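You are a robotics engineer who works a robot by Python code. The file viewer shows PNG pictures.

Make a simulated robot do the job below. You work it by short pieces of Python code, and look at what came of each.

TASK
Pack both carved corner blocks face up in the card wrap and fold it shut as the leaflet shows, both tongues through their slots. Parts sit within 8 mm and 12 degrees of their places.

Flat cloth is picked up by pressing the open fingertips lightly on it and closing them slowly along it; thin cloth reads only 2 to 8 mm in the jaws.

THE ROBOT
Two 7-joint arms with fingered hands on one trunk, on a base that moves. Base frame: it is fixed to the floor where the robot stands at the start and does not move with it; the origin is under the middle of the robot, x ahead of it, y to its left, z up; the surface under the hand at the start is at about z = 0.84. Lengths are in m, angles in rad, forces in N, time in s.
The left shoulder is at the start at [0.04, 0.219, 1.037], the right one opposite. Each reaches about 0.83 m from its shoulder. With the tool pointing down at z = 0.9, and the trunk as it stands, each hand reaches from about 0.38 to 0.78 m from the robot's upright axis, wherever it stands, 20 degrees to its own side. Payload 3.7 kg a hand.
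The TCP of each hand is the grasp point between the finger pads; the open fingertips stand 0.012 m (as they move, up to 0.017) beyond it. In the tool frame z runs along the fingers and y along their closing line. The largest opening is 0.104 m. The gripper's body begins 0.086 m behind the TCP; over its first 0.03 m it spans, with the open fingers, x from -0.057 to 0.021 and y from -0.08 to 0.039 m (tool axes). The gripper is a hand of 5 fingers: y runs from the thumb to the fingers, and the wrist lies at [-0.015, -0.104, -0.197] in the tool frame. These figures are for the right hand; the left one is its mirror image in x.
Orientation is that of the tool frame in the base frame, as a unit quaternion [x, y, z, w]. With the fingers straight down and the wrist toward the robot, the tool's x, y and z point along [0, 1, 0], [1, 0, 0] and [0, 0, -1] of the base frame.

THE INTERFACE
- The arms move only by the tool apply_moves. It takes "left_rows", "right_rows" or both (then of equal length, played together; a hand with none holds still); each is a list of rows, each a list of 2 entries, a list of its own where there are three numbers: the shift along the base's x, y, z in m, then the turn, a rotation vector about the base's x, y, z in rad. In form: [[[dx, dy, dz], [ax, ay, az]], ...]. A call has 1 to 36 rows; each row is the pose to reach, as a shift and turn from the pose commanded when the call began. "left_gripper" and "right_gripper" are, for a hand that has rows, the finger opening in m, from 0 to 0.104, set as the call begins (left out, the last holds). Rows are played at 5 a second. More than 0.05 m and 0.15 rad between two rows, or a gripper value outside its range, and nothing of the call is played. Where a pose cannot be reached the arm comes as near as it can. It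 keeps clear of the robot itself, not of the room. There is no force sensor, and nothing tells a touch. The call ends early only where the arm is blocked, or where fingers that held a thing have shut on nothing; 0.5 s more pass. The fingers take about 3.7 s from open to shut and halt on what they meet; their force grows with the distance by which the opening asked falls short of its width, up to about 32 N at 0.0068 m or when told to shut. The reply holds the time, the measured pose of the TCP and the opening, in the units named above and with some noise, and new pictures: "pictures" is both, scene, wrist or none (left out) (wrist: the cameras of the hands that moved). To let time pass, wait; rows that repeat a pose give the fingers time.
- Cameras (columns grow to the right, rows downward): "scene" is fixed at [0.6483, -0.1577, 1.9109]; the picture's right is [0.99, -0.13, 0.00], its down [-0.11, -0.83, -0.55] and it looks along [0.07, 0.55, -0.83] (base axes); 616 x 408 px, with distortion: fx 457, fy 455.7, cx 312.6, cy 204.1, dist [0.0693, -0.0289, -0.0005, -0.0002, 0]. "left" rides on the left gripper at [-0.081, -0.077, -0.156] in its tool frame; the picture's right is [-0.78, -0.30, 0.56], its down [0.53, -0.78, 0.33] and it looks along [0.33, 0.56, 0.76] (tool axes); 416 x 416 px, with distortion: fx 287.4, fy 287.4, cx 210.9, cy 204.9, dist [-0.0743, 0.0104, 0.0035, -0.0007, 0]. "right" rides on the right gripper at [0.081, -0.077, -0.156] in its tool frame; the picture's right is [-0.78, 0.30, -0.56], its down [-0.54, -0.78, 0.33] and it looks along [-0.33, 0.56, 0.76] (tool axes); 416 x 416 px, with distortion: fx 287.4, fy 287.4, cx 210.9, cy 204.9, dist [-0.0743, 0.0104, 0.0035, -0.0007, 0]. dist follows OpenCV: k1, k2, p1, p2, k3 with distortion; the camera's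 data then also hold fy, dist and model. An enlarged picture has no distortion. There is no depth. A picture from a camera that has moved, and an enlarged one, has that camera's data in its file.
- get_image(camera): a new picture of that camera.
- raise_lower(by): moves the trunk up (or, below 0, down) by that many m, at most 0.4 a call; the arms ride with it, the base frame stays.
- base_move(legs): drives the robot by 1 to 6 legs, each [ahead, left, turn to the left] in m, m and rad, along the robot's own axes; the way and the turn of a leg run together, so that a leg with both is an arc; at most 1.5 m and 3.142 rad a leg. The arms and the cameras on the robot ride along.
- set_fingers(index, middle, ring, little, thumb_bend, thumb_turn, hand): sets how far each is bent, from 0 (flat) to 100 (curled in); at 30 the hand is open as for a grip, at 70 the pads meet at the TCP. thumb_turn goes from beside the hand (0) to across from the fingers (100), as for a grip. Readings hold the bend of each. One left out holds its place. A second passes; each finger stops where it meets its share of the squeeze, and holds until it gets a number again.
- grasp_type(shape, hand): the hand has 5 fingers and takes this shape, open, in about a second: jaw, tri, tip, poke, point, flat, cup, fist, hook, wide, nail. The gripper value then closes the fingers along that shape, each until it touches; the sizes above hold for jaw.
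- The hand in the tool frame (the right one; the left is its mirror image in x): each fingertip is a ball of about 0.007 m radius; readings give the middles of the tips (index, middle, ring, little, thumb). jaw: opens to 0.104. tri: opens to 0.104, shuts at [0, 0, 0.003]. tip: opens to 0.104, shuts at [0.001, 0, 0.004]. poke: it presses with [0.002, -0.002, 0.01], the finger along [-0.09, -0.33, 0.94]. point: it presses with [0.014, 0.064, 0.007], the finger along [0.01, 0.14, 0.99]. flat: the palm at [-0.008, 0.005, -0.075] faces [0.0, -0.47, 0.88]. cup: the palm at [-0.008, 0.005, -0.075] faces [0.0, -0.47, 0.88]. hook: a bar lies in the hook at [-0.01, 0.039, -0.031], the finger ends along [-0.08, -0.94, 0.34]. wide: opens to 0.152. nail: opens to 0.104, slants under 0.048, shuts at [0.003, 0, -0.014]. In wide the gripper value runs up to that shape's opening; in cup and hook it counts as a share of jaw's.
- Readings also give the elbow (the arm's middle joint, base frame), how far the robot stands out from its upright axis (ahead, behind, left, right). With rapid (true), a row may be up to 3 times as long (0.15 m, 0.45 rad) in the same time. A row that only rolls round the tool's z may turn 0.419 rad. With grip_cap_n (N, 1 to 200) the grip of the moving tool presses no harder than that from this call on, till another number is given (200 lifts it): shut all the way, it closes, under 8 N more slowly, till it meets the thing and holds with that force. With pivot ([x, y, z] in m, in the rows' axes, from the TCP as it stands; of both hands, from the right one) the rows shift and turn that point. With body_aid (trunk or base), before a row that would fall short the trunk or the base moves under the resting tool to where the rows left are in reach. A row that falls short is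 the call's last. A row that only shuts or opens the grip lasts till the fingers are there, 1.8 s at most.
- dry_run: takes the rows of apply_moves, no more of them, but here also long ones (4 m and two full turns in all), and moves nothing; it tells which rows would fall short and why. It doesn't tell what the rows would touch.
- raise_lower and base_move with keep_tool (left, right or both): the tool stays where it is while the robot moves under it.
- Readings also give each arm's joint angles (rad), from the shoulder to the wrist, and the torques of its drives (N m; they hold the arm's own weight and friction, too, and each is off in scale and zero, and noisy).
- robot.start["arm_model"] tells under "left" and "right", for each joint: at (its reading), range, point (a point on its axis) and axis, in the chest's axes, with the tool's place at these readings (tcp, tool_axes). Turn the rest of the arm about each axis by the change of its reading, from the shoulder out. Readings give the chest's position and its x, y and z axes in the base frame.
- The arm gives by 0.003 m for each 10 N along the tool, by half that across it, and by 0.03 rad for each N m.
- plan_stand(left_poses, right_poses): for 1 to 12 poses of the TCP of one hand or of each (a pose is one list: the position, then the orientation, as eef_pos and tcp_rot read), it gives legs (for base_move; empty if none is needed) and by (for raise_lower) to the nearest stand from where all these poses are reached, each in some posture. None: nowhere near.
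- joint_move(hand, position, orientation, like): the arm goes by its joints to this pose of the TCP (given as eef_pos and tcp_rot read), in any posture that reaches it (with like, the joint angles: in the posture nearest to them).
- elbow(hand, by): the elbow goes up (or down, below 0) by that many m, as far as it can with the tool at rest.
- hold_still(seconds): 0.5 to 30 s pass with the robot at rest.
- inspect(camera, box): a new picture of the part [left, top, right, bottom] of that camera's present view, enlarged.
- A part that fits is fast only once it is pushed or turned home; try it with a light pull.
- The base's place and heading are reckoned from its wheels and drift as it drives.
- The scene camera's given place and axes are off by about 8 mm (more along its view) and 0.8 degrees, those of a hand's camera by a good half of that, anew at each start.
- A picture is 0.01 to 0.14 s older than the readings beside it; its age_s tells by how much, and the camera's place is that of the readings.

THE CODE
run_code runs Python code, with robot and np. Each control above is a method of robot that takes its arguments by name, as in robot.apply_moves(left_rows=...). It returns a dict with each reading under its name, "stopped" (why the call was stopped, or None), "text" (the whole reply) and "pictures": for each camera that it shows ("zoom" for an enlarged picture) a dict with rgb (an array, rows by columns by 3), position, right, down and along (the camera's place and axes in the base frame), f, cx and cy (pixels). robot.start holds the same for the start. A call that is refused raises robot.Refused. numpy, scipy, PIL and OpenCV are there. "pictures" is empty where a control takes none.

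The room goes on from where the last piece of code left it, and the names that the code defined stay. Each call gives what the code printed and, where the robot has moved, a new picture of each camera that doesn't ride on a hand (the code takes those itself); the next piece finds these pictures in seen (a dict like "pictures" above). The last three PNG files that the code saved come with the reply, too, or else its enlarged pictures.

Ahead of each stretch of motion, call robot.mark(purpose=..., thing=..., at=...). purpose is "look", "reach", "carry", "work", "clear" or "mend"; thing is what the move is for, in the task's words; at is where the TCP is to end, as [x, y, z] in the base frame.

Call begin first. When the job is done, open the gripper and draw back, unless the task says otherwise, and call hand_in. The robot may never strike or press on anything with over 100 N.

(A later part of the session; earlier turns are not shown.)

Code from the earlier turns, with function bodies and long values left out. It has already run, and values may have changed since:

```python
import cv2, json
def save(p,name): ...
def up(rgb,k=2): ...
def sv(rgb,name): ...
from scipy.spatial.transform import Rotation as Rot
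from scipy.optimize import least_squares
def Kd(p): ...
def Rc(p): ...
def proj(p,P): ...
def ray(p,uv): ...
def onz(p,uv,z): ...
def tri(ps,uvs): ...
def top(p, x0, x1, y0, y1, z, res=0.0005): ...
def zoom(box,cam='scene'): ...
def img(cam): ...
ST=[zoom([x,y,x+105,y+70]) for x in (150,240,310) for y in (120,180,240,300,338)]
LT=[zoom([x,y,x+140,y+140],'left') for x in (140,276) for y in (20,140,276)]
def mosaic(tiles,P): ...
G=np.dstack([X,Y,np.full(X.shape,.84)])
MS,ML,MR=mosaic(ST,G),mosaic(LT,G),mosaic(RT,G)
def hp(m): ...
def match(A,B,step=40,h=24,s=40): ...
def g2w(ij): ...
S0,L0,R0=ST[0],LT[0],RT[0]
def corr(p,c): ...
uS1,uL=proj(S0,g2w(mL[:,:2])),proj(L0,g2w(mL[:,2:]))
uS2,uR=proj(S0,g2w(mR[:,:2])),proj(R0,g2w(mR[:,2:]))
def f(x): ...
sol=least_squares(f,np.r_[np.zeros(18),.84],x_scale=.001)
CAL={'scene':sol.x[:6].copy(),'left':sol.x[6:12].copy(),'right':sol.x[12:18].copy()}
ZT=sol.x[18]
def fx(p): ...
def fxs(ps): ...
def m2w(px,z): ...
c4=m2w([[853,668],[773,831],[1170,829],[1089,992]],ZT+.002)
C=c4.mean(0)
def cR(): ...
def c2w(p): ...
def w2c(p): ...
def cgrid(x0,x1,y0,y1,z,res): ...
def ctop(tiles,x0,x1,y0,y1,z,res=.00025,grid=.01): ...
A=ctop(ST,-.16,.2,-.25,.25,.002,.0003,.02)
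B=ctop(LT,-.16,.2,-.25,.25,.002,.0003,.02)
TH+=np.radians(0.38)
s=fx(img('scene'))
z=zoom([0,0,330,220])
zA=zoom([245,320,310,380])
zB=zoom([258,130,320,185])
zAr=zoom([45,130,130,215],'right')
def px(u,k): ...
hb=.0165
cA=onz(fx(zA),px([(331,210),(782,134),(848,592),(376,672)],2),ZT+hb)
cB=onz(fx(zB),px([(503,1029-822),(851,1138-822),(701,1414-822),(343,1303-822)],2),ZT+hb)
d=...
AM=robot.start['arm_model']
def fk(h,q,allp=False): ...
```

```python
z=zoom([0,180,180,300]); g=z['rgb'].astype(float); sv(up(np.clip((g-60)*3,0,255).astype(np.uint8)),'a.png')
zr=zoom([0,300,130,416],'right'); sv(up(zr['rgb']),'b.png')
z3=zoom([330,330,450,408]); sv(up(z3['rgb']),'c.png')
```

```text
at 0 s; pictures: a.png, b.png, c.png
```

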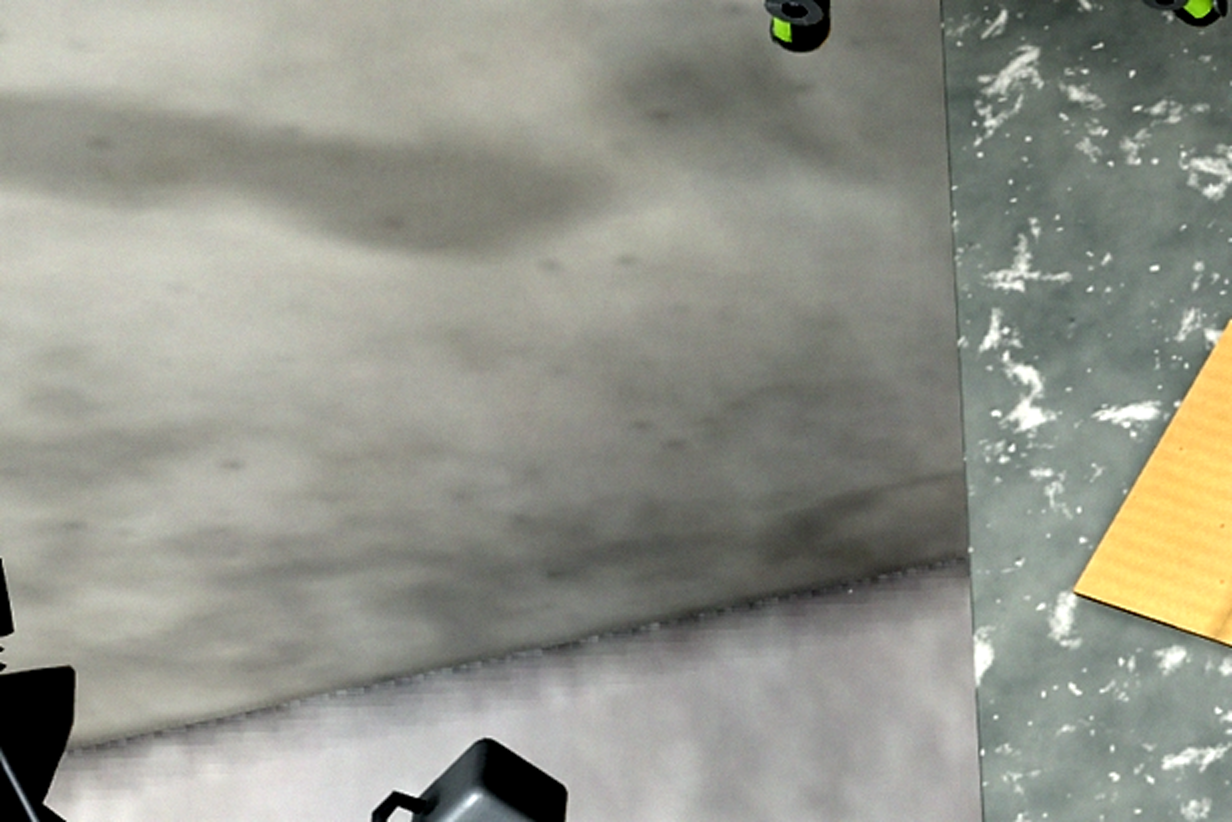

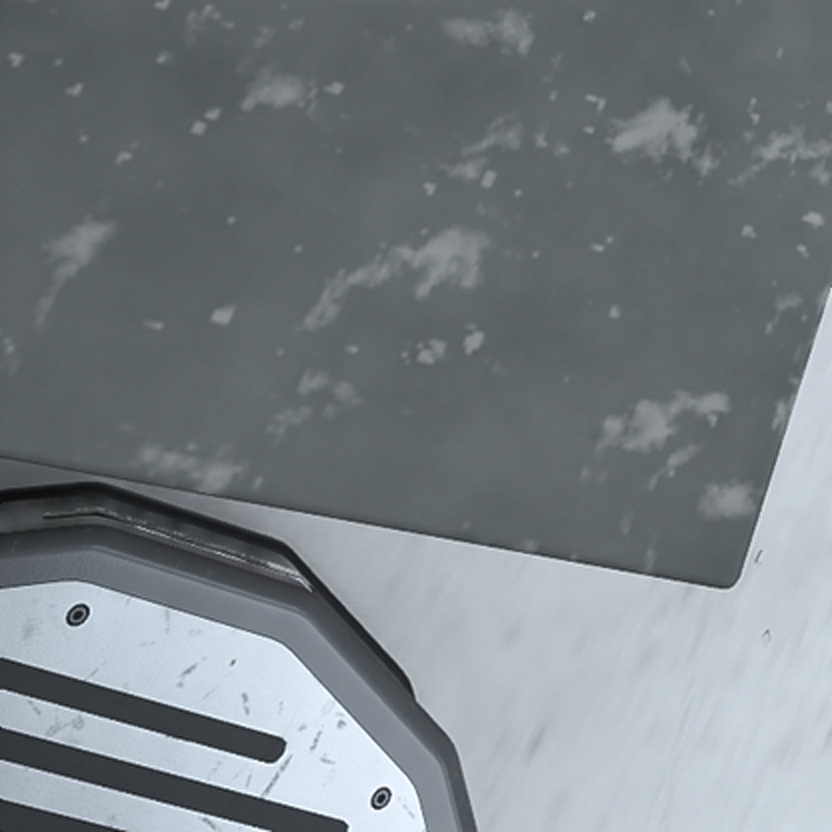

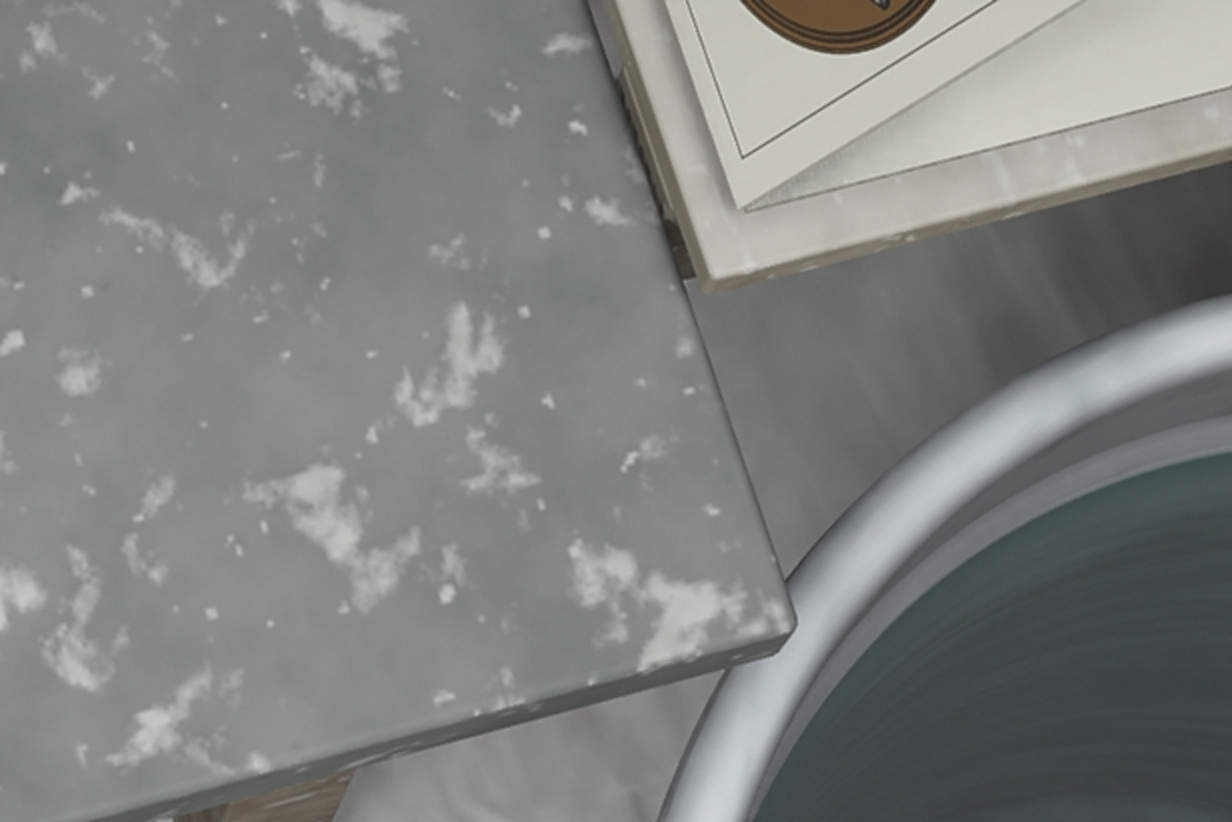

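```python
W=onz(fx(z),px([(80,748),(965,559)],2),0); print(W, W[:,:2]@[-.124,.992])
def Rz(a): return Rot.from_rotvec([0,0,a]).as_matrix()
def Rx(a): return Rot.from_rotvec([a,0,0]).as_matrix()
def Ry(a): return Rot.from_rotvec([0,a,0]).as_matrix()
D=np.radians
DOWN=np.array([[0,1,0],[1,0,0],[0,0,-1.]]).T
def ori(yaw,pitch=0,roll=0):
    # yaw in base frame (deg); pitch>0: fingers point forward; roll>0: fingers point to the left
    return Rz(D(yaw))@Rx(D(roll))@Ry(-D(pitch))@DOWN
def ik(h,P,T,q0,it=60):
    q=np.array(q0,float); rg=np.array(AM[h]['range'])
    for _ in range(it):
        p,t,pts,axs=fk(h,q,True)
        e=np.r_[P-p,.3*cv2.Rodrigues(T@t.T)[0].ravel()]
        if np.linalg.norm(e)<3e-4: break
        J=np.vstack([np.cross(axs,p-pts).T,.3*axs.T])
        for _2 in range(2):
            dq=J.T@np.linalg.solve(J@J.T+4e-4*np.eye(6),e)
            k=((q<=rg[:,0]+.031)&(dq<0))|((q>=rg[:,1]-.031)&(dq>0))
            if not k.any(): break
            J[:,k]=0
        dq*=min(1,.2/max(abs(dq).max(),1e-9)); q=np.clip(q+dq,rg[:,0]+.03,rg[:,1]-.03)
    return q,np.linalg.norm(e),pts[3]
def tst(h,P,T,st,q0=None):
    R=Rz(D(st[2])); o=np.array([st[0],st[1],st[3]])
    q,e,el=ik(h,(np.array(P)-o)@R,R.T@T,AM[h]['at'] if q0 is None else q0); return q,e,R@el+o
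thd=np.degrees(TH)
poses=[('left',[.6693,.7143,ZT+.014],ori(-29)),('left',[.6693,.7143,ZT+.014],ori(-29,0,12)),('left',c2w([0,.042,.017]),ori(thd,0,12)),('left',c2w([0,.2,0]),ori(thd)),('left',c2w([-.13,0,0]),ori(thd)),('left',c2w([.17,0,0]),ori(thd)),
('right',[.5907,.1557,ZT+.014],ori(2.6)),('right',c2w([0,-.042,.017]),ori(thd)),('right',c2w([0,-.2,0]),ori(thd)),('right',c2w([0,-.2,0]),ori(thd+90)),('right',c2w([.18,0,0]),ori(thd+90)),('right',c2w([.17,-.04,0]),ori(thd))]
for st in [(.03,.27,0,1.037),(.06,.3,0,1.037),(.06,.28,7,1.037)]:
    print(st)
    for h,P,T in poses:
        q,e,el=tst(h,P,T,st); print(' ',h,np.round(P,2),np.round(q,2),round(e,4),np.round(el,2),round(el[:2]@[-.124,.992],2))
```

```text
[[-0.5811  0.8116  0.    ]
 [-0.0164  0.8795  0.    ]] [0.8772 0.8745]
(0.03, 0.27, 0, 1.037)
  left [0.67 0.71 0.86] [-1.12  2.38  0.53  0.85  2.83 -0.83 -0.95] 0.0176 [0.29 0.7  1.13] 0.66
  left [0.67 0.71 0.86] [-1.12  2.33  0.65  0.98  2.47 -0.67 -0.81] 0.0002 [0.28 0.71 1.12] 0.67
  left [0.51 0.45 0.86] [-0.7   2.54  0.53  2.11  1.15 -0.59  1.12] 0.0 [0.26 0.66 1.23] 0.62
  left [0.58 0.59 0.85] [-0.9   2.19  0.6   1.59  2.06 -0.54 -0.14] 0.0 [0.23 0.74 1.15] 0.7
  left [0.38 0.47 0.85] [-0.49  2.09  0.36  2.48  1.12 -0.65  1.03] 0.0099 [0.16 0.76 1.17] 0.73
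  left [0.64 0.34 0.85] [-1.12  2.54  0.96  1.66  1.47 -0.57  0.72] 0.0638 [0.32 0.65 1.15] 0.61
  right [0.59 0.16 0.86] [ 1.61  0.61 -1.57  1.73 -2.11  1.3  -2.  ] 0.0 [ 0.34 -0.12  1.05] -0.16
  right [0.47 0.38 0.86] [ 1.77 -0.16 -1.7   1.51 -1.92  1.76 -1.06] 0.0002 [0.37 0.12 1.1 ] 0.07
  right [0.4  0.24 0.85] [ 1.75  0.26 -1.7   2.17 -1.94  1.86 -0.82] 0.0001 [ 0.38 -0.01  1.09] -0.06
  right [0.4  0.24 0.85] [ 1.44  0.74 -1.41  2.2  -1.83  1.08 -2.77] 0.0 [ 0.32 -0.15  1.01] -0.19
  right [0.65 0.34 0.85] [ 1.66  0.23 -1.73  1.25 -1.66  0.77 -2.97] 0.0782 [0.38 0.   1.1 ] -0.04
  right [0.63 0.3  0.85] [ 1.66 -0.04 -1.71  1.1  -2.07  1.52 -1.51] 0.0001 [0.38 0.08 1.06] 0.03
(0.06, 0.3, 0, 1.037)
  left [0.67 0.71 0.86] [-1.12  2.27  0.72  1.02  2.53 -0.8  -0.77] 0.0003 [0.3  0.75 1.12] 0.71
  left [0.67 0.71 0.86] [-1.03  2.23  0.69  1.26  2.15 -0.61 -0.52] 0.0001 [0.28 0.76 1.13] 0.72
  left [0.51 0.45 0.86] [-0.74  2.54  0.65  2.21  1.09 -0.72  1.25] 0.0 [0.29 0.69 1.23] 0.65
  left [0.58 0.59 0.85] [-0.8   2.2   0.51  1.77  1.88 -0.48  0.1 ] 0.0002 [0.25 0.77 1.16] 0.73
  left [0.38 0.47 0.85] [-0.52  2.29  0.39  2.48  1.14 -0.56  1.2 ] 0.0375 [0.22 0.75 1.22] 0.72
  left [0.64 0.34 0.85] [-1.12  2.54  1.    1.76  1.36 -0.62  0.88] 0.0668 [0.35 0.68 1.15] 0.64
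  right [0.59 0.16 0.86] [ 1.61  0.74 -1.56  1.88 -2.12  1.32 -1.98] 0.0002 [ 0.35 -0.12  1.05] -0.16
  right [0.47 0.38 0.86] [ 1.78 -0.07 -1.69  1.71 -1.9   1.81 -0.95] 0.0 [0.41 0.12 1.1 ] 0.07
  right [0.4  0.24 0.85] [ 1.75  0.33 -1.7   2.33 -1.92  1.9  -0.74] 0.0 [ 0.4  -0.    1.09] -0.05
  right [0.4  0.24 0.85] [ 1.41  0.87 -1.38  2.33 -1.82  1.09 -2.76] 0.0001 [ 0.32 -0.15  1.01] -0.19
  right [0.65 0.34 0.85] [ 1.79  0.3  -1.91  1.39 -1.51  0.67 -2.97] 0.063 [ 0.4  -0.01  1.06] -0.06
  right [0.63 0.3  0.85] [ 1.68  0.1  -1.71  1.36 -2.08  1.57 -1.4 ] 0.0 [0.42 0.07 1.07] 0.01
(0.06, 0.28, 7, 1.037)
  left [0.67 0.71 0.86] [-1.12  2.49  0.56  0.93  2.83 -0.78 -0.92] 0.0179 [0.29 0.71 1.14] 0.67
  left [0.67 0.71 0.86] [-1.12  2.46  0.65  1.04  2.5  -0.62 -0.78] 0.0001 [0.28 0.72 1.13] 0.68
  left [0.51 0.45 0.86] [-0.89  2.54  0.82  2.12  1.14 -0.76  1.06] 0.0 [0.27 0.69 1.2 ] 0.65
  left [0.58 0.59 0.85] [-0.96  2.32  0.67  1.63  2.05 -0.5  -0.09] 0.0001 [0.24 0.74 1.16] 0.71
  left [0.38 0.47 0.85] [-0.61  2.29  0.5   2.48  1.07 -0.57  1.18] 0.0144 [0.18 0.75 1.21] 0.72
  left [0.64 0.34 0.85] [-1.12  2.54  1.03  1.79  1.38 -0.55  0.79] 0.1017 [0.3  0.7  1.15] 0.65
  right [0.59 0.16 0.86] [ 1.62  0.86 -1.56  1.98 -2.13  1.37 -1.89] 0.0 [ 0.37 -0.13  1.05] -0.18
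  right [0.47 0.38 0.86] [ 1.77 -0.01 -1.69  1.74 -1.87  1.85 -0.88] 0.0 [0.43 0.12 1.1 ] 0.07
  right [0.4  0.24 0.85] [ 1.75  0.36 -1.7   2.36 -1.86  1.95 -0.62] 0.0001 [0.43 0.01 1.09] -0.04
  right [0.4  0.24 0.85] [ 1.42  0.95 -1.38  2.42 -1.88  1.11 -2.62] 0.0 [ 0.35 -0.16  1.01] -0.2
  right [0.65 0.34 0.85] [ 1.79  0.41 -1.91  1.43 -1.5   0.7  -2.97] 0.0457 [ 0.43 -0.02  1.06] -0.07
  right [0.63 0.3  0.85] [ 1.68  0.21 -1.71  1.45 -2.07  1.63 -1.33] 0.0 [0.44 0.06 1.07] 0.0
at 0 s; pictures: none, as the robot has not moved
```

```python
QN={'left':[1.2,.7,-1.1,1.6,1.2,-1.1,1.0],'right':[1.5,.5,-1.3,1.6,-1.9,1.3,-1.8]}
for st in [(.05,.28,0,1.137),(.05,.31,-8,1.137)]:
    print(st)
    for h,P,T in poses:
        q,e,el=tst(h,P,T,st,QN[h]); print(' ',h,np.round(P,2),np.round(q,2),round(e,4),np.round(el,2),round(el[:2]@[-.124,.992],2))
def quat(T): return Rot.from_matrix(T).as_quat().tolist()
r=robot.plan_stand(left_poses=[list(map(float,P))+quat(T) for h,P,T in poses if h=='left'],right_poses=[list(map(float,P))+quat(T) for h,P,T in poses if h=='right']); print(r['text'])
```

```text
(0.05, 0.28, 0, 1.137)
  left [0.67 0.71 0.86] [ 1.17  0.86 -1.01  0.82  1.63 -1.06 -0.73] 0.0001 [0.3  0.73 1.06] 0.68
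  left [0.67 0.71 0.86] [ 1.15  0.96 -1.11  1.1   1.44 -0.89 -0.54] 0.0001 [0.27 0.75 1.07] 0.71
  left [0.51 0.45 0.86] [ 1.15  0.93 -1.37  2.15  0.7  -1.24  0.76] 0.0001 [0.28 0.74 1.06] 0.7
  left [0.58 0.59 0.85] [ 1.03  1.12 -1.16  1.65  1.31 -0.86  0.04] 0.0001 [0.23 0.77 1.07] 0.74
  left [0.38 0.47 0.85] [ 0.87  1.29 -1.28  2.48  0.68 -1.01  0.88] 0.0107 [0.17 0.8  1.08] 0.77
  left [0.64 0.34 0.85] [ 1.22  0.46 -1.34  1.42  0.93 -1.02  0.55] 0.0 [0.37 0.62 1.04] 0.57
  right [0.59 0.16 0.86] [ 1.37  0.66 -1.56  1.79 -2.36  1.22 -1.92] 0.0 [ 0.35 -0.12  1.08] -0.16
  right [0.47 0.38 0.86] [ 1.42 -0.13 -1.68  1.58 -2.26  1.85 -1.02] 0.0001 [0.4  0.12 1.09] 0.07
  right [0.4  0.24 0.85] [ 1.35  0.28 -1.74  2.2  -2.34  1.98 -0.83] 0.0003 [ 0.39 -0.01  1.07] -0.06
  right [0.4  0.24 0.85] [ 1.24  0.79 -1.56  2.22 -2.14  0.93 -2.73] 0.0 [ 0.31 -0.15  1.06] -0.19
  right [0.65 0.34 0.85] [ 1.68  0.17 -2.11  1.25 -1.52  0.44 -2.97] 0.0594 [0.4  0.01 1.13] -0.04
  right [0.63 0.3  0.85] [ 1.41  0.01 -1.66  1.2  -2.33  1.51 -1.42] 0.0 [0.4  0.07 1.09] 0.02
(0.05, 0.31, -8, 1.137)
  left [0.67 0.71 0.86] [ 1.04  1.13 -1.01  1.11  1.67 -0.96 -0.55] 0.0001 [0.29 0.78 1.07] 0.74
  left [0.67 0.71 0.86] [ 1.06  1.2  -1.12  1.33  1.41 -0.82 -0.35] 0.0001 [0.28 0.79 1.08] 0.75
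  left [0.51 0.45 0.86] [ 1.12  1.03 -1.36  2.25  0.65 -1.31  0.89] 0.0 [0.32 0.76 1.06] 0.71
  left [0.58 0.59 0.85] [ 0.96  1.31 -1.16  1.81  1.25 -0.79  0.23] 0.0001 [0.25 0.81 1.09] 0.77
  left [0.38 0.47 0.85] [ 0.8   1.34 -1.26  2.48  0.64 -1.01  0.99] 0.0364 [0.23 0.81 1.08] 0.78
  left [0.64 0.34 0.85] [ 1.2   0.59 -1.33  1.55  0.87 -1.07  0.69] 0.0001 [0.4  0.64 1.04] 0.59
  right [0.59 0.16 0.86] [ 1.37  0.54 -1.56  1.67 -2.32  1.15 -2.05] 0.0002 [ 0.31 -0.1   1.08] -0.14
  right [0.47 0.38 0.86] [ 1.42 -0.18 -1.69  1.58 -2.28  1.8  -1.09] 0.0001 [0.37 0.12 1.09] 0.07
  right [0.4  0.24 0.85] [ 1.34  0.27 -1.73  2.17 -2.4   1.91 -0.97] 0.0 [ 0.35 -0.02  1.06] -0.06
  right [0.4  0.24 0.85] [ 1.25  0.72 -1.55  2.13 -2.    0.9  -2.93] 0.0 [ 0.27 -0.14  1.06] -0.17
  right [0.65 0.34 0.85] [ 1.71  0.05 -2.17  1.22 -1.5   0.37 -2.97] 0.0829 [0.37 0.02 1.14] -0.02
  right [0.63 0.3  0.85] [ 1.41 -0.09 -1.66  1.11 -2.33  1.44 -1.52] 0.0001 [0.37 0.09 1.09] 0.04
legs: None
by: None
at 0 s; pictures: scene
```

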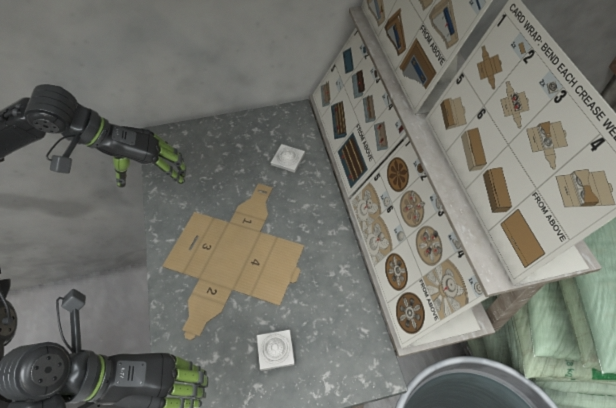

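```python
S=dict(robot.start)
def upd(r,show=True):
    for k,v in r.items():
        if k not in('pictures',): S[k]=v
    if show:
        print('t',S['t'],'stopped',r.get('stopped'),'base',S['robot x, y, heading'],'chest z',S['chest position'][2])
        for h in('left','right'):
            print(' ',h,'pos',np.array(S[h+'_eef_pos']),'card',np.round(w2c(S[h+'_eef_pos'])*1000,1),'w',S[h+'_width'],'q',np.round(S[h+'_joint angles'],2),'elb',np.round(S[h+'_elbow'],2))
    return r
def pose(h): return np.array(S[h+'_eef_pos'],float),Rot.from_quat(S[h+'_tcp_rot']).as_matrix()
def mark(p,t,at): robot.mark(purpose=p,thing=t,at=[float(a) for a in at])
P=[.56,.42,1.13]; T=ori(-10,35)
q,e,el=tst('left',P,T,(0,0,0,1.137),[1.1,.7,-.9,1.5,1.2,-.6,-.3]); print(q,e,el)
q0=np.array(AM['left']['at'])
for s_ in np.linspace(0,1,6): print(fk('left',q0+(q-q0)*s_)[0]+[0,0,1.137])
mark('reach','corner blocks',[.595,.70,1.13])
upd(robot.raise_lower(by=.1))
r=upd(robot.joint_move(hand='left',position=P,orientation=quat(T),like=q.tolist())); print(r['text'])
```

```text
[ 0.9869  1.3969 -0.5962  1.7415  1.3748 -0.7305  0.1615] 1.3805319509485022e-05 [0.1035 0.5275 1.1161]
[0.3815 0.435  1.2634]
[0.4005 0.4853 1.2309]
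[0.4286 0.5119 1.1932]
[0.4675 0.5104 1.1588]
[0.5138 0.4793 1.136 ]
[0.56 0.42 1.13]
t 1.8 stopped None base [-0.0, -0.003, -0.003] chest z 1.1363
  left pos [0.3832 0.4404 1.2598] card [-109.4  -25.3  414.3] w 0.1037 q [ 0.16  2.09  0.42  1.56  2.03 -1.46  0.19] elb [0.03 0.49 1.3 ]
  right pos [0.4235 0.0451 1.2236] card [ 101.5 -362.1  378.1] w 0.1036 q [ 2.15  0.14 -1.28  1.52 -1.66  1.84 -1.78] elb [ 0.3  -0.24  1.31]
t 4.7 stopped None base [-0.0, -0.003, -0.003] chest z 1.1366
  left pos [0.5602 0.4194 1.1309] card [ 58.7  34.1 285.4] w 0.1037 q [ 0.97  1.39 -0.56  1.76  1.35 -0.76  0.18] elb [0.1  0.53 1.12]
  right pos [0.4237 0.0446 1.2241] card [ 101.9 -362.4  378.6] w 0.1036 q [ 2.15  0.14 -1.28  1.53 -1.66  1.84 -1.78] elb [ 0.3  -0.24  1.32]
t: 4.7
left_eef_pos: [0.5602, 0.4194, 1.1309]
left_tcp_rot: [0.731, 0.613, 0.193, 0.23]
left_width: 0.1037
left_shape: jaw
left_bend: [30.0, 30.0, 30.0, 30.0, 30.0, 97.0]
left_fingertips: [[-0.0067, 0.0579, 0.003], [0.0109, 0.0591, 0.0037], [0.0281, 0.0599, 0.0005], [0.0434, 0.0575, -0.0186], [-0.0005, -0.0591, 0.0024]]
left_joint angles: [0.972, 1.391, -0.564, 1.761, 1.353, -0.756, 0.182]
left_joint torques: [8.06, 6.24, 6.92, 0.52, -0.07, 1.02, 0.17]
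left_elbow: [0.1036, 0.5282, 1.115]
right_eef_pos: [0.4237, 0.0446, 1.2241]
right_tcp_rot: [0.707, 0.707, -0.001, 0.0]
right_width: 0.1036
right_shape: jaw
right_bend: [30.0, 30.0, 30.0, 30.0, 30.0, 97.0]
right_fingertips: [[0.0058, 0.0584, 0.0037], [-0.0108, 0.0588, 0.0036], [-0.0279, 0.0586, 0.0009], [-0.0433, 0.057, -0.0185], [0.0007, -0.059, 0.0024]]
right_joint angles: [2.147, 0.143, -1.285, 1.527, -1.655, 1.843, -1.778]
right_joint torques: [12.35, 2.87, 4.97, -2.69, -0.69, -0.18, 0.15]
right_elbow: [0.304, -0.2438, 1.3166]
trunk travel left (down, up): [-0.374, 0.097]
robot x, y, heading: [-0.0, -0.003, -0.003]
stands out: [0.623, 0.36, 0.596, 0.308]
chest position: [0.003, 0.0024, 1.1366]
chest axes: [[1.0, 0.0, -0.0015], [0.0, 1.0, -0.0022], [0.0015, 0.0022, 1.0]]
at 5 s; pictures: scene
```

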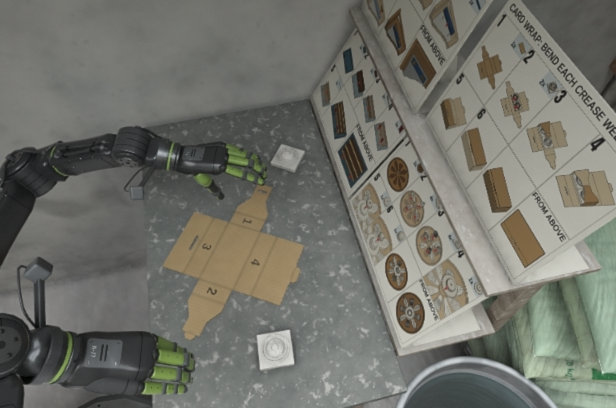

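```python
pl=img('left'); sv(up(pl['rgb']),'a.png')
OBS=[dict(cam='left',p={k:v for k,v in L0.items() if k!='rgb'},uv=uL,us=uS1,st=0),dict(cam='right',p={k:v for k,v in R0.items() if k!='rgb'},uv=uR,us=uS2,st=0)]
STAND=0
def observe(cam,tiles=None):
    if tiles is None: tiles=[zoom([x,y,x+210,y+210],cam) for x in (0,206) for y in (0,206)]
    Gw=onz(fx(S0),proj(S0,G[::8,::8].reshape(-1,3)),ZT)
    # map grid -> world is a homography
    ij=np.dstack(np.meshgrid(np.arange(0,G.shape[0],8),np.arange(0,G.shape[1],8),indexing='ij')).reshape(-1,2).astype(float)
    H,_=cv2.findHomography(ij[::37],Gw[::37,:2])
    def hw(ij): 
        w=cv2.perspectiveTransform(ij.reshape(-1,1,2).astype(float),H).reshape(-1,2); return np.c_[w,np.full(len(w),ZT)]
    IJ=np.dstack(np.meshgrid(np.arange(G.shape[0]),np.arange(G.shape[1]),indexing='ij'))
    M=mosaic(fxs(tiles),hw(IJ).reshape(G.shape))
    m=match(MS,M)
    if len(m)<8: print(cam,'few matches',len(m)); return tiles
    _,inl=cv2.findHomography(m[:,:2],m[:,2:],cv2.RANSAC,1.0); m=m[inl.ravel()>0]
    print(cam,len(m),'matches; mean shift mm',(m[:,2:]-m[:,:2]).mean(0)*.5)
    OBS.append(dict(cam=cam,p={k:v for k,v in tiles[0].items() if k!='rgb'},uv=proj(fx(tiles[0]),hw(m[:,2:])),us=proj(S0,g2w(m[:,:2])),st=STAND))
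    return tiles
observe('left'); observe('right');
```

```text
left 136 matches; mean shift mm [0.3412 1.145 ]
right 213 matches; mean shift mm [ 0.868  -1.6656]
at 5 s; pictures: a.png
```

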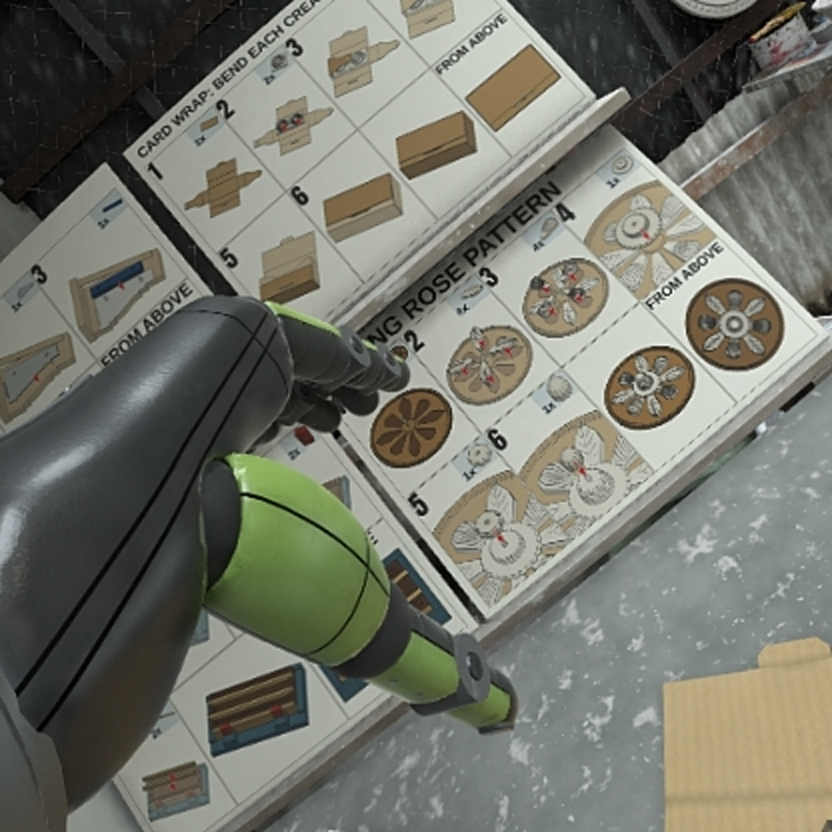

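```python
from scipy.spatial.transform import Slerp
CMD={'left':(np.array(P,float),T.copy()),'right':pose('right')}
def interp(start,wps,v,w):
    # wps: list of (P,T[,v]); returns dense path and cumulative cost in rows
    Ps=[start[0]];Ts=[start[1]];cs=[0]
    for wp in wps:
        vv=wp[2] if len(wp)>2 else v
        c=max(np.linalg.norm(wp[0]-Ps[-1])/vv,Rot.from_matrix(wp[1]@Ts[-1].T).magnitude()/w,1e-6)
        Ps.append(np.array(wp[0],float));Ts.append(wp[1]);cs.append(cs[-1]+c)
    return np.array(Ps),Ts,np.array(cs)
def plan(left=None,right=None,v=.035,w=.13,nmin=1,exact=False):
    W={h:x for h,x in(('left',left),('right',right)) if x}
    if exact: return {h:[(np.array(a[0],float),a[1]) for a in x] for h,x in W.items()}
    I={h:interp(CMD[h],x,v,w) for h,x in W.items()}
    n=max(nmin,int(np.ceil(max(i[2][-1] for i in I.values())-1e-6))); out={}
    for h,(Ps,Ts,cs) in I.items():
        t=np.linspace(0,cs[-1],n+1)[1:]; t[-1]=cs[-1]
        Tm=Slerp(cs,Rot.from_matrix(Ts))(t).as_matrix(); Pm=np.stack([np.interp(t,cs,Ps[:,k]) for k in range(3)],1)
        out[h]=list(zip(Pm,Tm))
    return out
def rows(h,ps): return [[(P-CMD[h][0]).tolist(),Rot.from_matrix(T@CMD[h][1].T).as_rotvec().tolist()] for P,T in ps]
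def go(left=None,right=None,v=.035,w=.13,lg=None,rg=None,nmin=1,exact=False,dry=False,show=True,**kw):
    pl=plan(left,right,v,w,nmin,exact); n=len(next(iter(pl.values())))
    if dry:
        k=int(np.ceil(n/36)); r=robot.dry_run(**{h+'_rows':rows(h,ps[::-1][::k][::-1]) for h,ps in pl.items()}); print(n,'rows:',r['text']); return r
    for i in range(0,n,36):
        a={h+'_rows':rows(h,ps[i:i+36]) for h,ps in pl.items()}
        if i==0:
            if lg is not None: a['left_gripper']=lg
            if rg is not None: a['right_gripper']=rg
        r=upd(robot.apply_moves(**a,**kw),show and (i+36>=n))
        for h,ps in pl.items():
            CMD[h]=ps[i:i+36][-1]; P,T=pose(h); e=P-CMD[h][0]; er=Rot.from_matrix(T@CMD[h][1].T).magnitude()
            if show or np.linalg.norm(e)>.004: print('  err',h,np.round(e*1000,1),round(er,3))
        if r['stopped']: print(r['text']); raise RuntimeError('stopped: '+str(r['stopped']))
    return r
go(left=[(np.array([.61,.38,1.13]),ori(-29,35))])
pl=img('left'); sv(up(pl['rgb']),'a.png'); print(S['stands out'])
```

```text
t 5.9 stopped None base [-0.0, -0.003, -0.003] chest z 1.1364
  left pos [0.6101 0.3793 1.1302] card [121.2  20.2 284.7] w 0.1037 q [ 1.12  1.08 -0.55  1.4   1.69 -0.96 -0.42] elb [0.19 0.5  1.08]
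  right pos [0.4236 0.0456 1.2247] card [ 101.4 -361.6  379.2] w 0.1036 q [ 2.15  0.14 -1.28  1.53 -1.65  1.84 -1.78] elb [ 0.3  -0.24  1.32]
  err left [ 0.1 -0.7  0.2] 0.006
[0.678, 0.36, 0.567, 0.307]
at 6 s; pictures: scene, a.png
```

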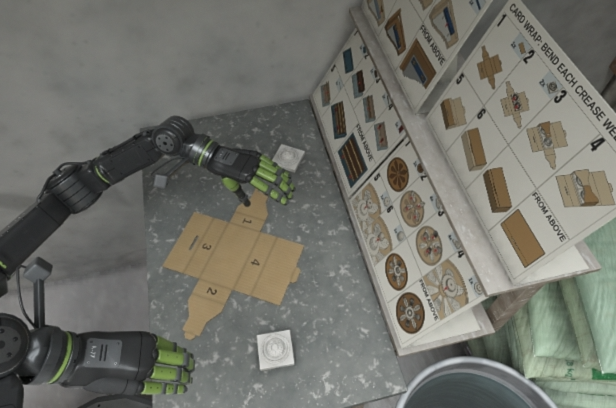

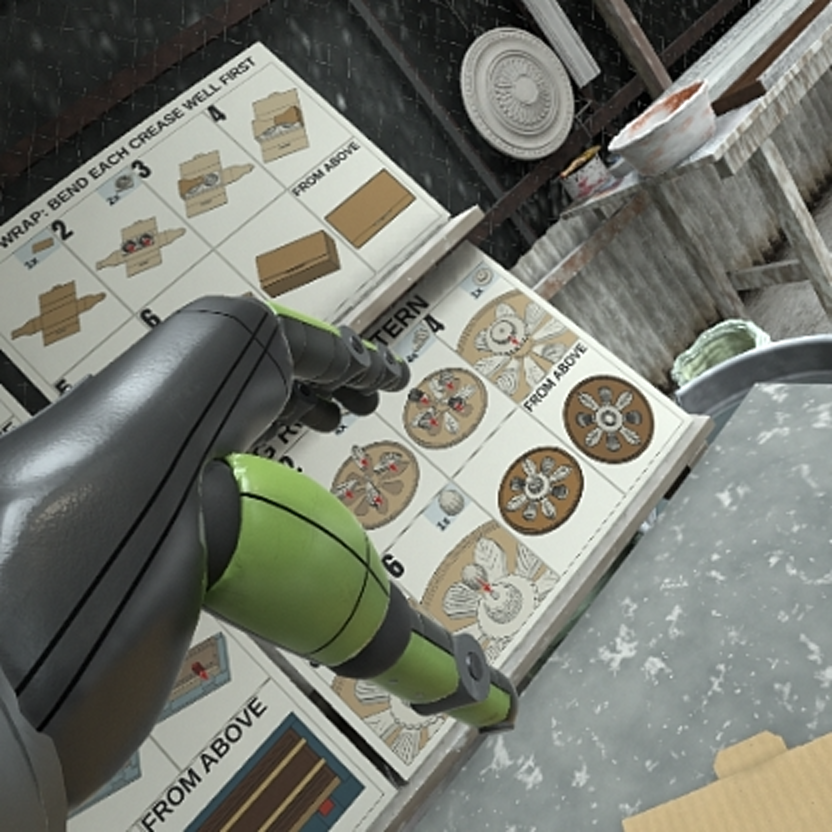

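```python
observe('left')
def calib(show=True):
    global ZT,CAL
    ns=STAND
    def shift(p,d):
        R=Rz(d[2]); q=dict(p); q['position']=R@p['position']+[d[0],d[1],0]
        for k in('right','down','along'): q[k]=R@p[k]
        return q
    n=len(OBS)
    def f(x):
        s=corr(S0,x[:6]); z=x[18]; es=[]; dr=x[19:19+3*ns].reshape(-1,3); no=x[19+3*ns:].reshape(-1,6)
        for i,o in enumerate(OBS):
            p=corr(o['p'],(x[6:12] if o['cam']=='left' else x[12:18])+no[i])
            if o['st']<ns: p=shift(p,dr[o['st']])
            k=max(1,len(o['uv'])//40)
            es.append((onz(s,o['us'][::k],z)-onz(p,o['uv'][::k],z))[:,:2].ravel()/.0002)
        return np.r_[np.concatenate(es),x[:3]/.008,x[3:6]/[.005,.005,.008],x[6:9]/.005,x[9:12]/.003,x[12:15]/.005,x[15:18]/.003,(z-ZP[0])/ZP[1],dr.ravel()/.01,(no/[.001,.001,.001,.0004,.0004,.0004]).ravel()]
    s=least_squares(f,np.r_[CAL['scene'],CAL['left'],CAL['right'],ZT,np.zeros(3*ns+6*n)],x_scale=.001)
    CAL={'scene':s.x[:6],'left':s.x[6:12],'right':s.x[12:18]}; ZT=s.x[18]
    sd=np.sqrt(np.diag(np.linalg.inv(s.jac.T@s.jac)))
    if show: print(s.x[:18].reshape(3,6)*1000,'\nsd',sd[:18].reshape(3,6)*1000,'\nZT',ZT,sd[18],'drift',s.x[19:19+3*ns],'\nnoise',np.round(s.x[19+3*ns:].reshape(-1,6)*1000,1))
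ZP=(.84,.01)
# keep map anchors as scene pixels
ANC={'C':(proj(fx(S0),c2w([[0,0,.002],[0,.1,.002]])),.002),'A':(proj(fx(S0),[[.5907,.1557,ZT+.0135],[.5907+.1*np.cos(D(2.6)),.1557+.1*np.sin(D(2.6)),ZT+.0135]]),.0135),'B':(proj(fx(S0),[[.6693,.7143,ZT+.0135],[.6693+.1*np.cos(D(-28.9)),.7143+.1*np.sin(D(-28.9)),ZT+.0135]]),.0135)}
def anc(k):
    w=onz(fx(S0),ANC[k][0],ZT+ANC[k][1]); d=w[1]-w[0]; return np.r_[w[0,:2],ZT],np.degrees(np.arctan2(d[1],d[0]))
calib(); print([anc(k) for k in 'CAB'])
mark('reach','corner blocks',[.645,.655,1.13])
upd(robot.base_move(legs=[[.035,.275,0]])); STAND=1
observe('left'); observe('right'); calib(); print([anc(k) for k in 'CAB'])
```

```text
left 136 matches; mean shift mm [-0.4203  0.3462]
[[ -37.5529   -9.5139   15.5458 -164.4657    2.1195  502.7958]
 [  23.8406   -2.3514    4.1468   23.3081 -165.4567   11.2339]
 [ -16.0484   21.7462   -5.7876  -12.9525 -121.6799   15.514 ]] 
sd [[2.0723 2.3895 1.9479 0.9585 1.518  1.5408]
 [2.0371 1.479  1.4857 1.4182 0.8516 0.6721]
 [2.0775 1.87   2.0477 0.8527 1.2185 1.047 ]] 
ZT 1.2342102439180713 0.0014454362111447992 drift [] 
noise [[  0.2   1.4   1.    8.1  -1.3   4. ]
 [ 18.8   9.    1.2  18.4 -11.4 -25.7]
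 [ -0.5   0.3  -2.9  -3.1  -0.6  -5.1]
 [-19.5  -8.2  -1.4 -18.7   9.2  26. ]
 [  1.3  -1.8   2.1  -4.6  -1.    1.4]]
[(array([0.482 , 0.2615, 1.2342]), np.float64(62.12896914749271)), (array([0.5047, 0.1986, 1.2342]), np.float64(1.5142860677189072)), (array([0.5244, 0.3222, 1.2342]), np.float64(-29.51848704011734))]
t 8.5 stopped None base [0.0304, 0.2803, 0.003] chest z 1.1364
  left pos [0.6466 0.6608 1.1297] card [ 29.5 288.8 284.2] w 0.1037 q [ 1.12  1.08 -0.55  1.4   1.69 -0.96 -0.42] elb [0.22 0.78 1.08]
  right pos [0.461  0.3261 1.225 ] card [ 10.9 -93.4 379.5] w 0.1036 q [ 2.15  0.14 -1.28  1.53 -1.66  1.84 -1.78] elb [0.34 0.03 1.31]
left few matches 0
right 5 matches; mean shift mm [12.6791 -0.0315]
[[ -37.1993  -26.6798   -5.7425 -158.0149    6.9734  497.2873]
 [  18.6365   -4.8308   -0.1617   22.7894 -164.2313   10.863 ]
 [ -13.1298   22.2667  -14.0673  -12.7849 -121.8697   15.2124]] 
sd [[1.874  2.3088 2.4527 1.3534 2.1062 2.3211]
 [1.9904 1.4691 1.4746 1.4224 0.8252 0.6732]
 [1.9668 1.6483 1.9713 0.8475 1.1876 1.0509]] 
ZT 1.2323992263024444 0.0012715379955137952 drift [ 0.0063 -0.0171  0.0189] 
noise [[  0.    2.   -0.2   8.3  -1.3   4. ]
 [ 18.7   8.    2.2  17.8 -11.  -25.8]
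 [ -0.5  -0.1  -2.1  -3.2  -0.6  -5.1]
 [-19.8  -9.2  -0.8 -19.2   9.3  25.7]
 [  1.2  -2.1   2.3  -4.7  -1.    1.3]
 [  0.6   2.   -2.    1.2  -0.5   0.3]]
[(array([0.4827, 0.2547, 1.2324]), np.float64(63.675116356344674)), (array([0.5075, 0.1915, 1.2324]), np.float64(3.0270657545981217)), (array([0.5241, 0.3176, 1.2324]), np.float64(-28.081490754711727))]
at 9 s; pictures: scene, 092_zoom.png, 093_zoom.png, 094_zoom.png
```

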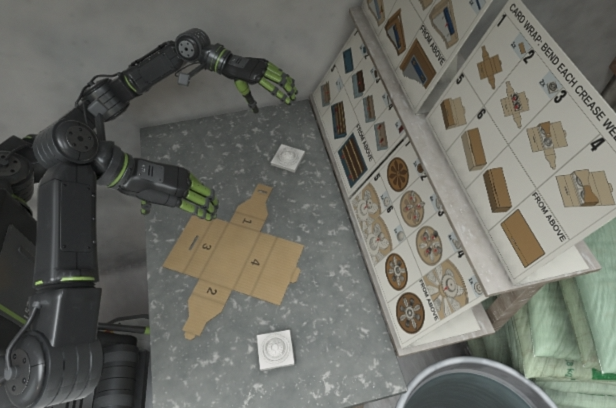

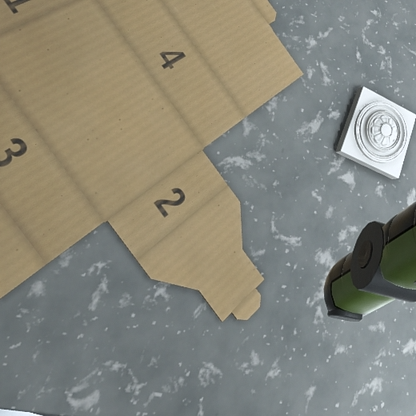

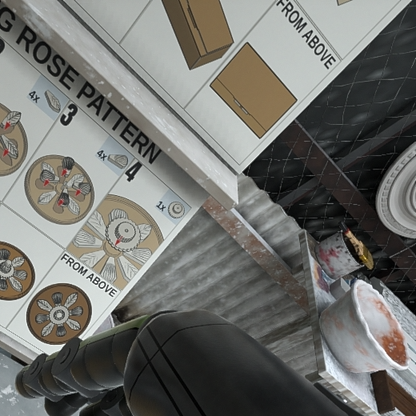

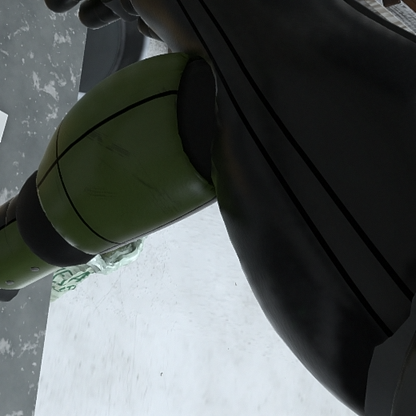

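```python
CAL={'scene':sol.x[:6].copy(),'left':sol.x[6:12].copy(),'right':sol.x[12:18].copy()}; ZT=sol.x[18]
OBS=OBS[:5]
for o in OBS:
    _,inl=cv2.findHomography(o['uv'],o['us'],cv2.RANSAC,1.2); k=inl.ravel()>0; print(len(k),k.sum()); o['uv']=o['uv'][k]; o['us']=o['us'][k]
STAND=0; calib(); print([anc(k) for k in 'CAB'])
STAND=1; observe('left'); observe('right'); calib(); print([anc(k) for k in 'CAB'])
sv(np.hstack([img('left')['rgb'],img('right')['rgb']]),'a.png')
```

```text
366 303
235 208
136 136
213 213
136 136
[[-1.0991 -9.5003  0.4506  2.212  -3.0097 -4.962 ]
 [-0.274   2.163   2.5334  1.9856 -1.2723 -0.1803]
 [ 4.1409  9.3692  6.5143  1.6229 -1.2907  1.4969]] 
sd [[0.6473 1.0637 1.3737 1.5228 1.6594 3.3551]
 [1.2349 1.1352 0.971  1.4769 1.3049 0.7725]
 [1.2251 0.9865 1.4402 0.902  1.4402 1.1253]] 
ZT 0.8423883970358726 0.0027409191735753946 drift [] 
noise [[-0.1 -0.3 -0.4  0.1 -0.   0. ]
 [ 0.1 -1.2  1.  -0.1  0.4 -0.3]
 [-0.1  0.1 -0.7 -0.1  0.   0.1]
 [ 0.1  1.6 -0.8  0.1 -0.4  0.3]
 [ 0.2  0.4  1.3  0.1 -0.  -0.1]]
[(array([0.4952, 0.4145, 0.8424]), np.float64(63.617528169816474)), (array([0.5934, 0.1532, 0.8424]), np.float64(2.448957914340157)), (array([0.6741, 0.7159, 0.8424]), np.float64(-29.05026853806548))]
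left 67 matches; mean shift mm [-2.2164 -4.4231]
right 288 matches; mean shift mm [-0.8498 -4.2647]
[[-0.8742 -9.5821 -0.169   2.9377 -6.0934 -5.1751]
 [-0.6678  2.003   2.1605  2.2152 -0.4612 -0.6548]
 [ 4.8542  8.986   7.295   1.8431 -0.0823  1.553 ]] 
sd [[0.4069 1.0523 1.4102 1.7099 1.7567 3.5566]
 [1.1348 1.0933 0.8608 1.4503 1.1871 0.7287]
 [1.0937 0.8336 1.3263 0.8217 1.3233 1.0899]] 
ZT 0.8408728889623297 0.0023974223921390423 drift [0.001  0.0037 0.0003] 
noise [[ 0.1 -0.4 -0.3  0.1 -0.   0. ]
 [-0.1 -1.1  0.2 -0.1  0.3 -0.4]
 [ 0.2 -0.1 -0.4 -0.3 -0.2  0. ]
 [ 0.1  1.8 -1.5  0.2 -0.4  0.1]
 [ 0.6  0.3  1.5 -0.  -0.3 -0.1]
 [-0.9  0.3 -0.8  0.3  0.5  0.1]
 [ 0.2 -0.4  1.6 -0.1  0.1  0.3]]
[(array([0.4957, 0.4188, 0.8409]), np.float64(63.65608885083)), (array([0.5944, 0.1567, 0.8409]), np.float64(2.4863190371863473)), (array([0.675 , 0.7214, 0.8409]), np.float64(-29.01104624743842))]
at 9 s; pictures: a.png
```

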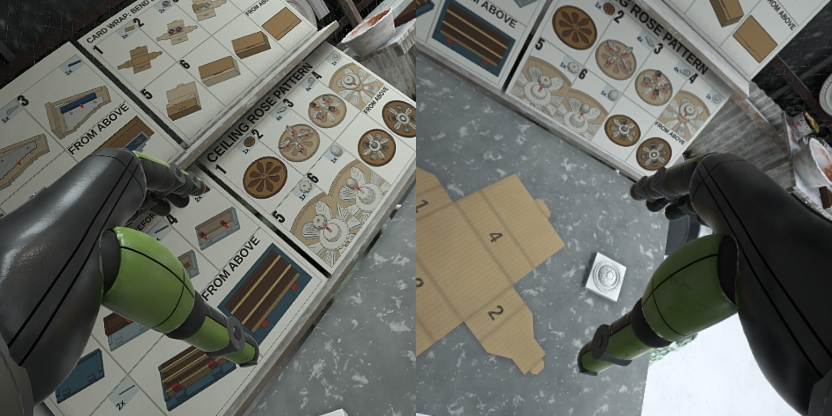

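```python
def setcard():
    global C,TH,thd
    C,a=anc('C'); thd=a-90; TH=D(thd)
setcard()
def sync():
    for h in CMD: CMD[h]=pose(h)
sync()
V=lambda *a: np.array(a,float)
def graspposes():
    A,ya=anc('A'); B,yb=anc('B'); TA=ori(ya); TB=ori(yb,0,9)
    return A+TA@V(.004,0,0)+V(0,0,.0135),TA,B+TB@V(-.002,0,0)+V(0,0,.0135),TB
PA,TA,PB,TB=graspposes()
a=dict(left=[(PB+V(0,0,.06),TB)],right=[(PA+V(0,0,.06),TA)])
go(left=a['left']+[(PB,TB)],right=a['right']+[(PA,TA)],dry=True)
```

```text
13 rows: every row is in reach
left fingertips at the last pose, as now bent (base frame): [[0.721, 0.687, 0.85], [0.73, 0.701, 0.852], [0.739, 0.715, 0.859], [0.742, 0.727, 0.88], [0.621, 0.749, 0.852]]
right fingertips at the last pose, as now bent (base frame): [[0.65, 0.167, 0.852], [0.652, 0.15, 0.851], [0.652, 0.133, 0.855], [0.651, 0.118, 0.874], [0.533, 0.157, 0.853]]
at 9 s; pictures: scene
```

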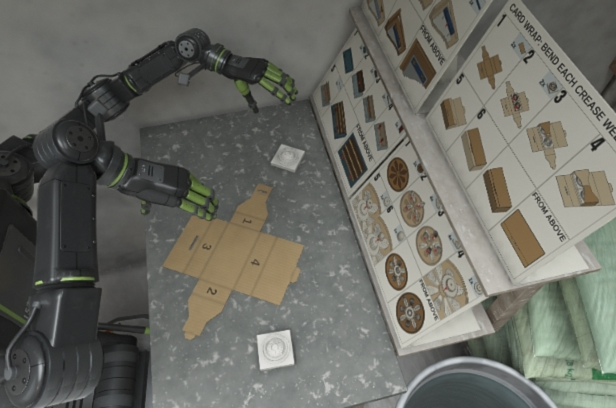

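```python
mark('reach','corner blocks',PB)
go(left=[(PB+V(0,0,.05),TB)],right=[(PA+V(0,0,.05),TA)])
observe('left'); observe('right'); calib(); setcard(); print([anc(k) for k in 'CAB'])
def tips(h):
    P,T=pose(h); return P+np.array(S[h+'_fingertips'])@T.T
def draw(p,k=2,pts=(),balls=()):
    q=fx(p); m=up(p['rgb'],k).copy()
    for X in pts:
        u=(proj(q,X)[0]+.5)*k-.5; cv2.circle(m,tuple(int(round(a)) for a in u),2,(255,0,0),-1)
    for X in balls:
        d=(X-q['position'])@q['along']
        if d<.02: continue
        u=(proj(q,X)[0]+.5)*k-.5
        if abs(u).max()<1e4: cv2.circle(m,tuple(int(round(a)) for a in u),int(round(.007*q['f']/d*k)),(255,255,0),1)
    return m
sv(np.hstack([draw(img(h),2,balls=tips(h)) for h in('left','right')]),'a.png')
```

```text
t 11.8 stopped None base [0.0305, 0.2803, 0.003] chest z 1.136
  left pos [0.6747 0.7206 0.9044] card [ 26.5 349.9  63.5] w 0.1037 q [ 1.16  0.85 -0.82  0.96  1.33 -1.12 -0.63] elb [0.28 0.73 1.06]
  right pos [0.5931 0.1584 0.9035] card [ 202.8 -190.1   62.6] w 0.1036 q [ 1.62  0.64 -1.74  1.76 -2.18  1.16 -1.89] elb [ 0.34 -0.12  1.15]
  err left [0.6 1.  0.3] 0.007
  err right [-1.1 -2.3 -0.9] 0.004
left 90 matches; mean shift mm [-0.5069 -1.5192]
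right 124 matches; mean shift mm [ 1.1465 -0.204 ]
[[-0.83   -9.5544 -0.2115  3.4257 -6.6507 -6.3996]
 [-1.2098  1.483   2.3483  1.9078  0.0796 -1.1444]
 [ 5.992   9.1092  6.5859  1.5946 -0.0306  1.3804]] 
sd [[0.3691 0.8246 1.0736 1.1477 1.134  1.2757]
 [0.9484 0.8585 0.7753 1.022  0.5922 0.6542]
 [0.8855 0.7018 1.09   0.7238 0.9789 0.7812]] 
ZT 0.839971776747813 0.000839522350955283 drift [ 0.0011  0.0043 -0.0005] 
noise [[ 0.1 -0.2 -1.1  0.1  0.1  0.3]
 [-0.7 -1.4  0.3 -0.   0.4 -0.4]
 [ 0.2 -0.3 -0.8 -0.3 -0.1  0.2]
 [-0.4  1.5 -1.4  0.3 -0.3 -0.1]
 [ 0.5  0.1  1.2 -0.  -0.3 -0.1]
 [-0.6  0.1 -0.4 -0.1  0.7  0.3]
 [-0.4 -0.6  2.4 -0.3 -0.1  0. ]
 [-0.3  0.3  1.2  0.4 -0.5 -0.8]
 [ 1.7  0.8 -1.1  0.2 -0.1  0.5]]
[(array([0.4959, 0.4197, 0.84  ]), np.float64(63.65843645494601)), (array([0.5948, 0.1572, 0.84  ]), np.float64(2.4883662730089724)), (array([0.6756, 0.723 , 0.84  ]), np.float64(-29.008787939290023))]
at 12 s; pictures: scene, a.png
```

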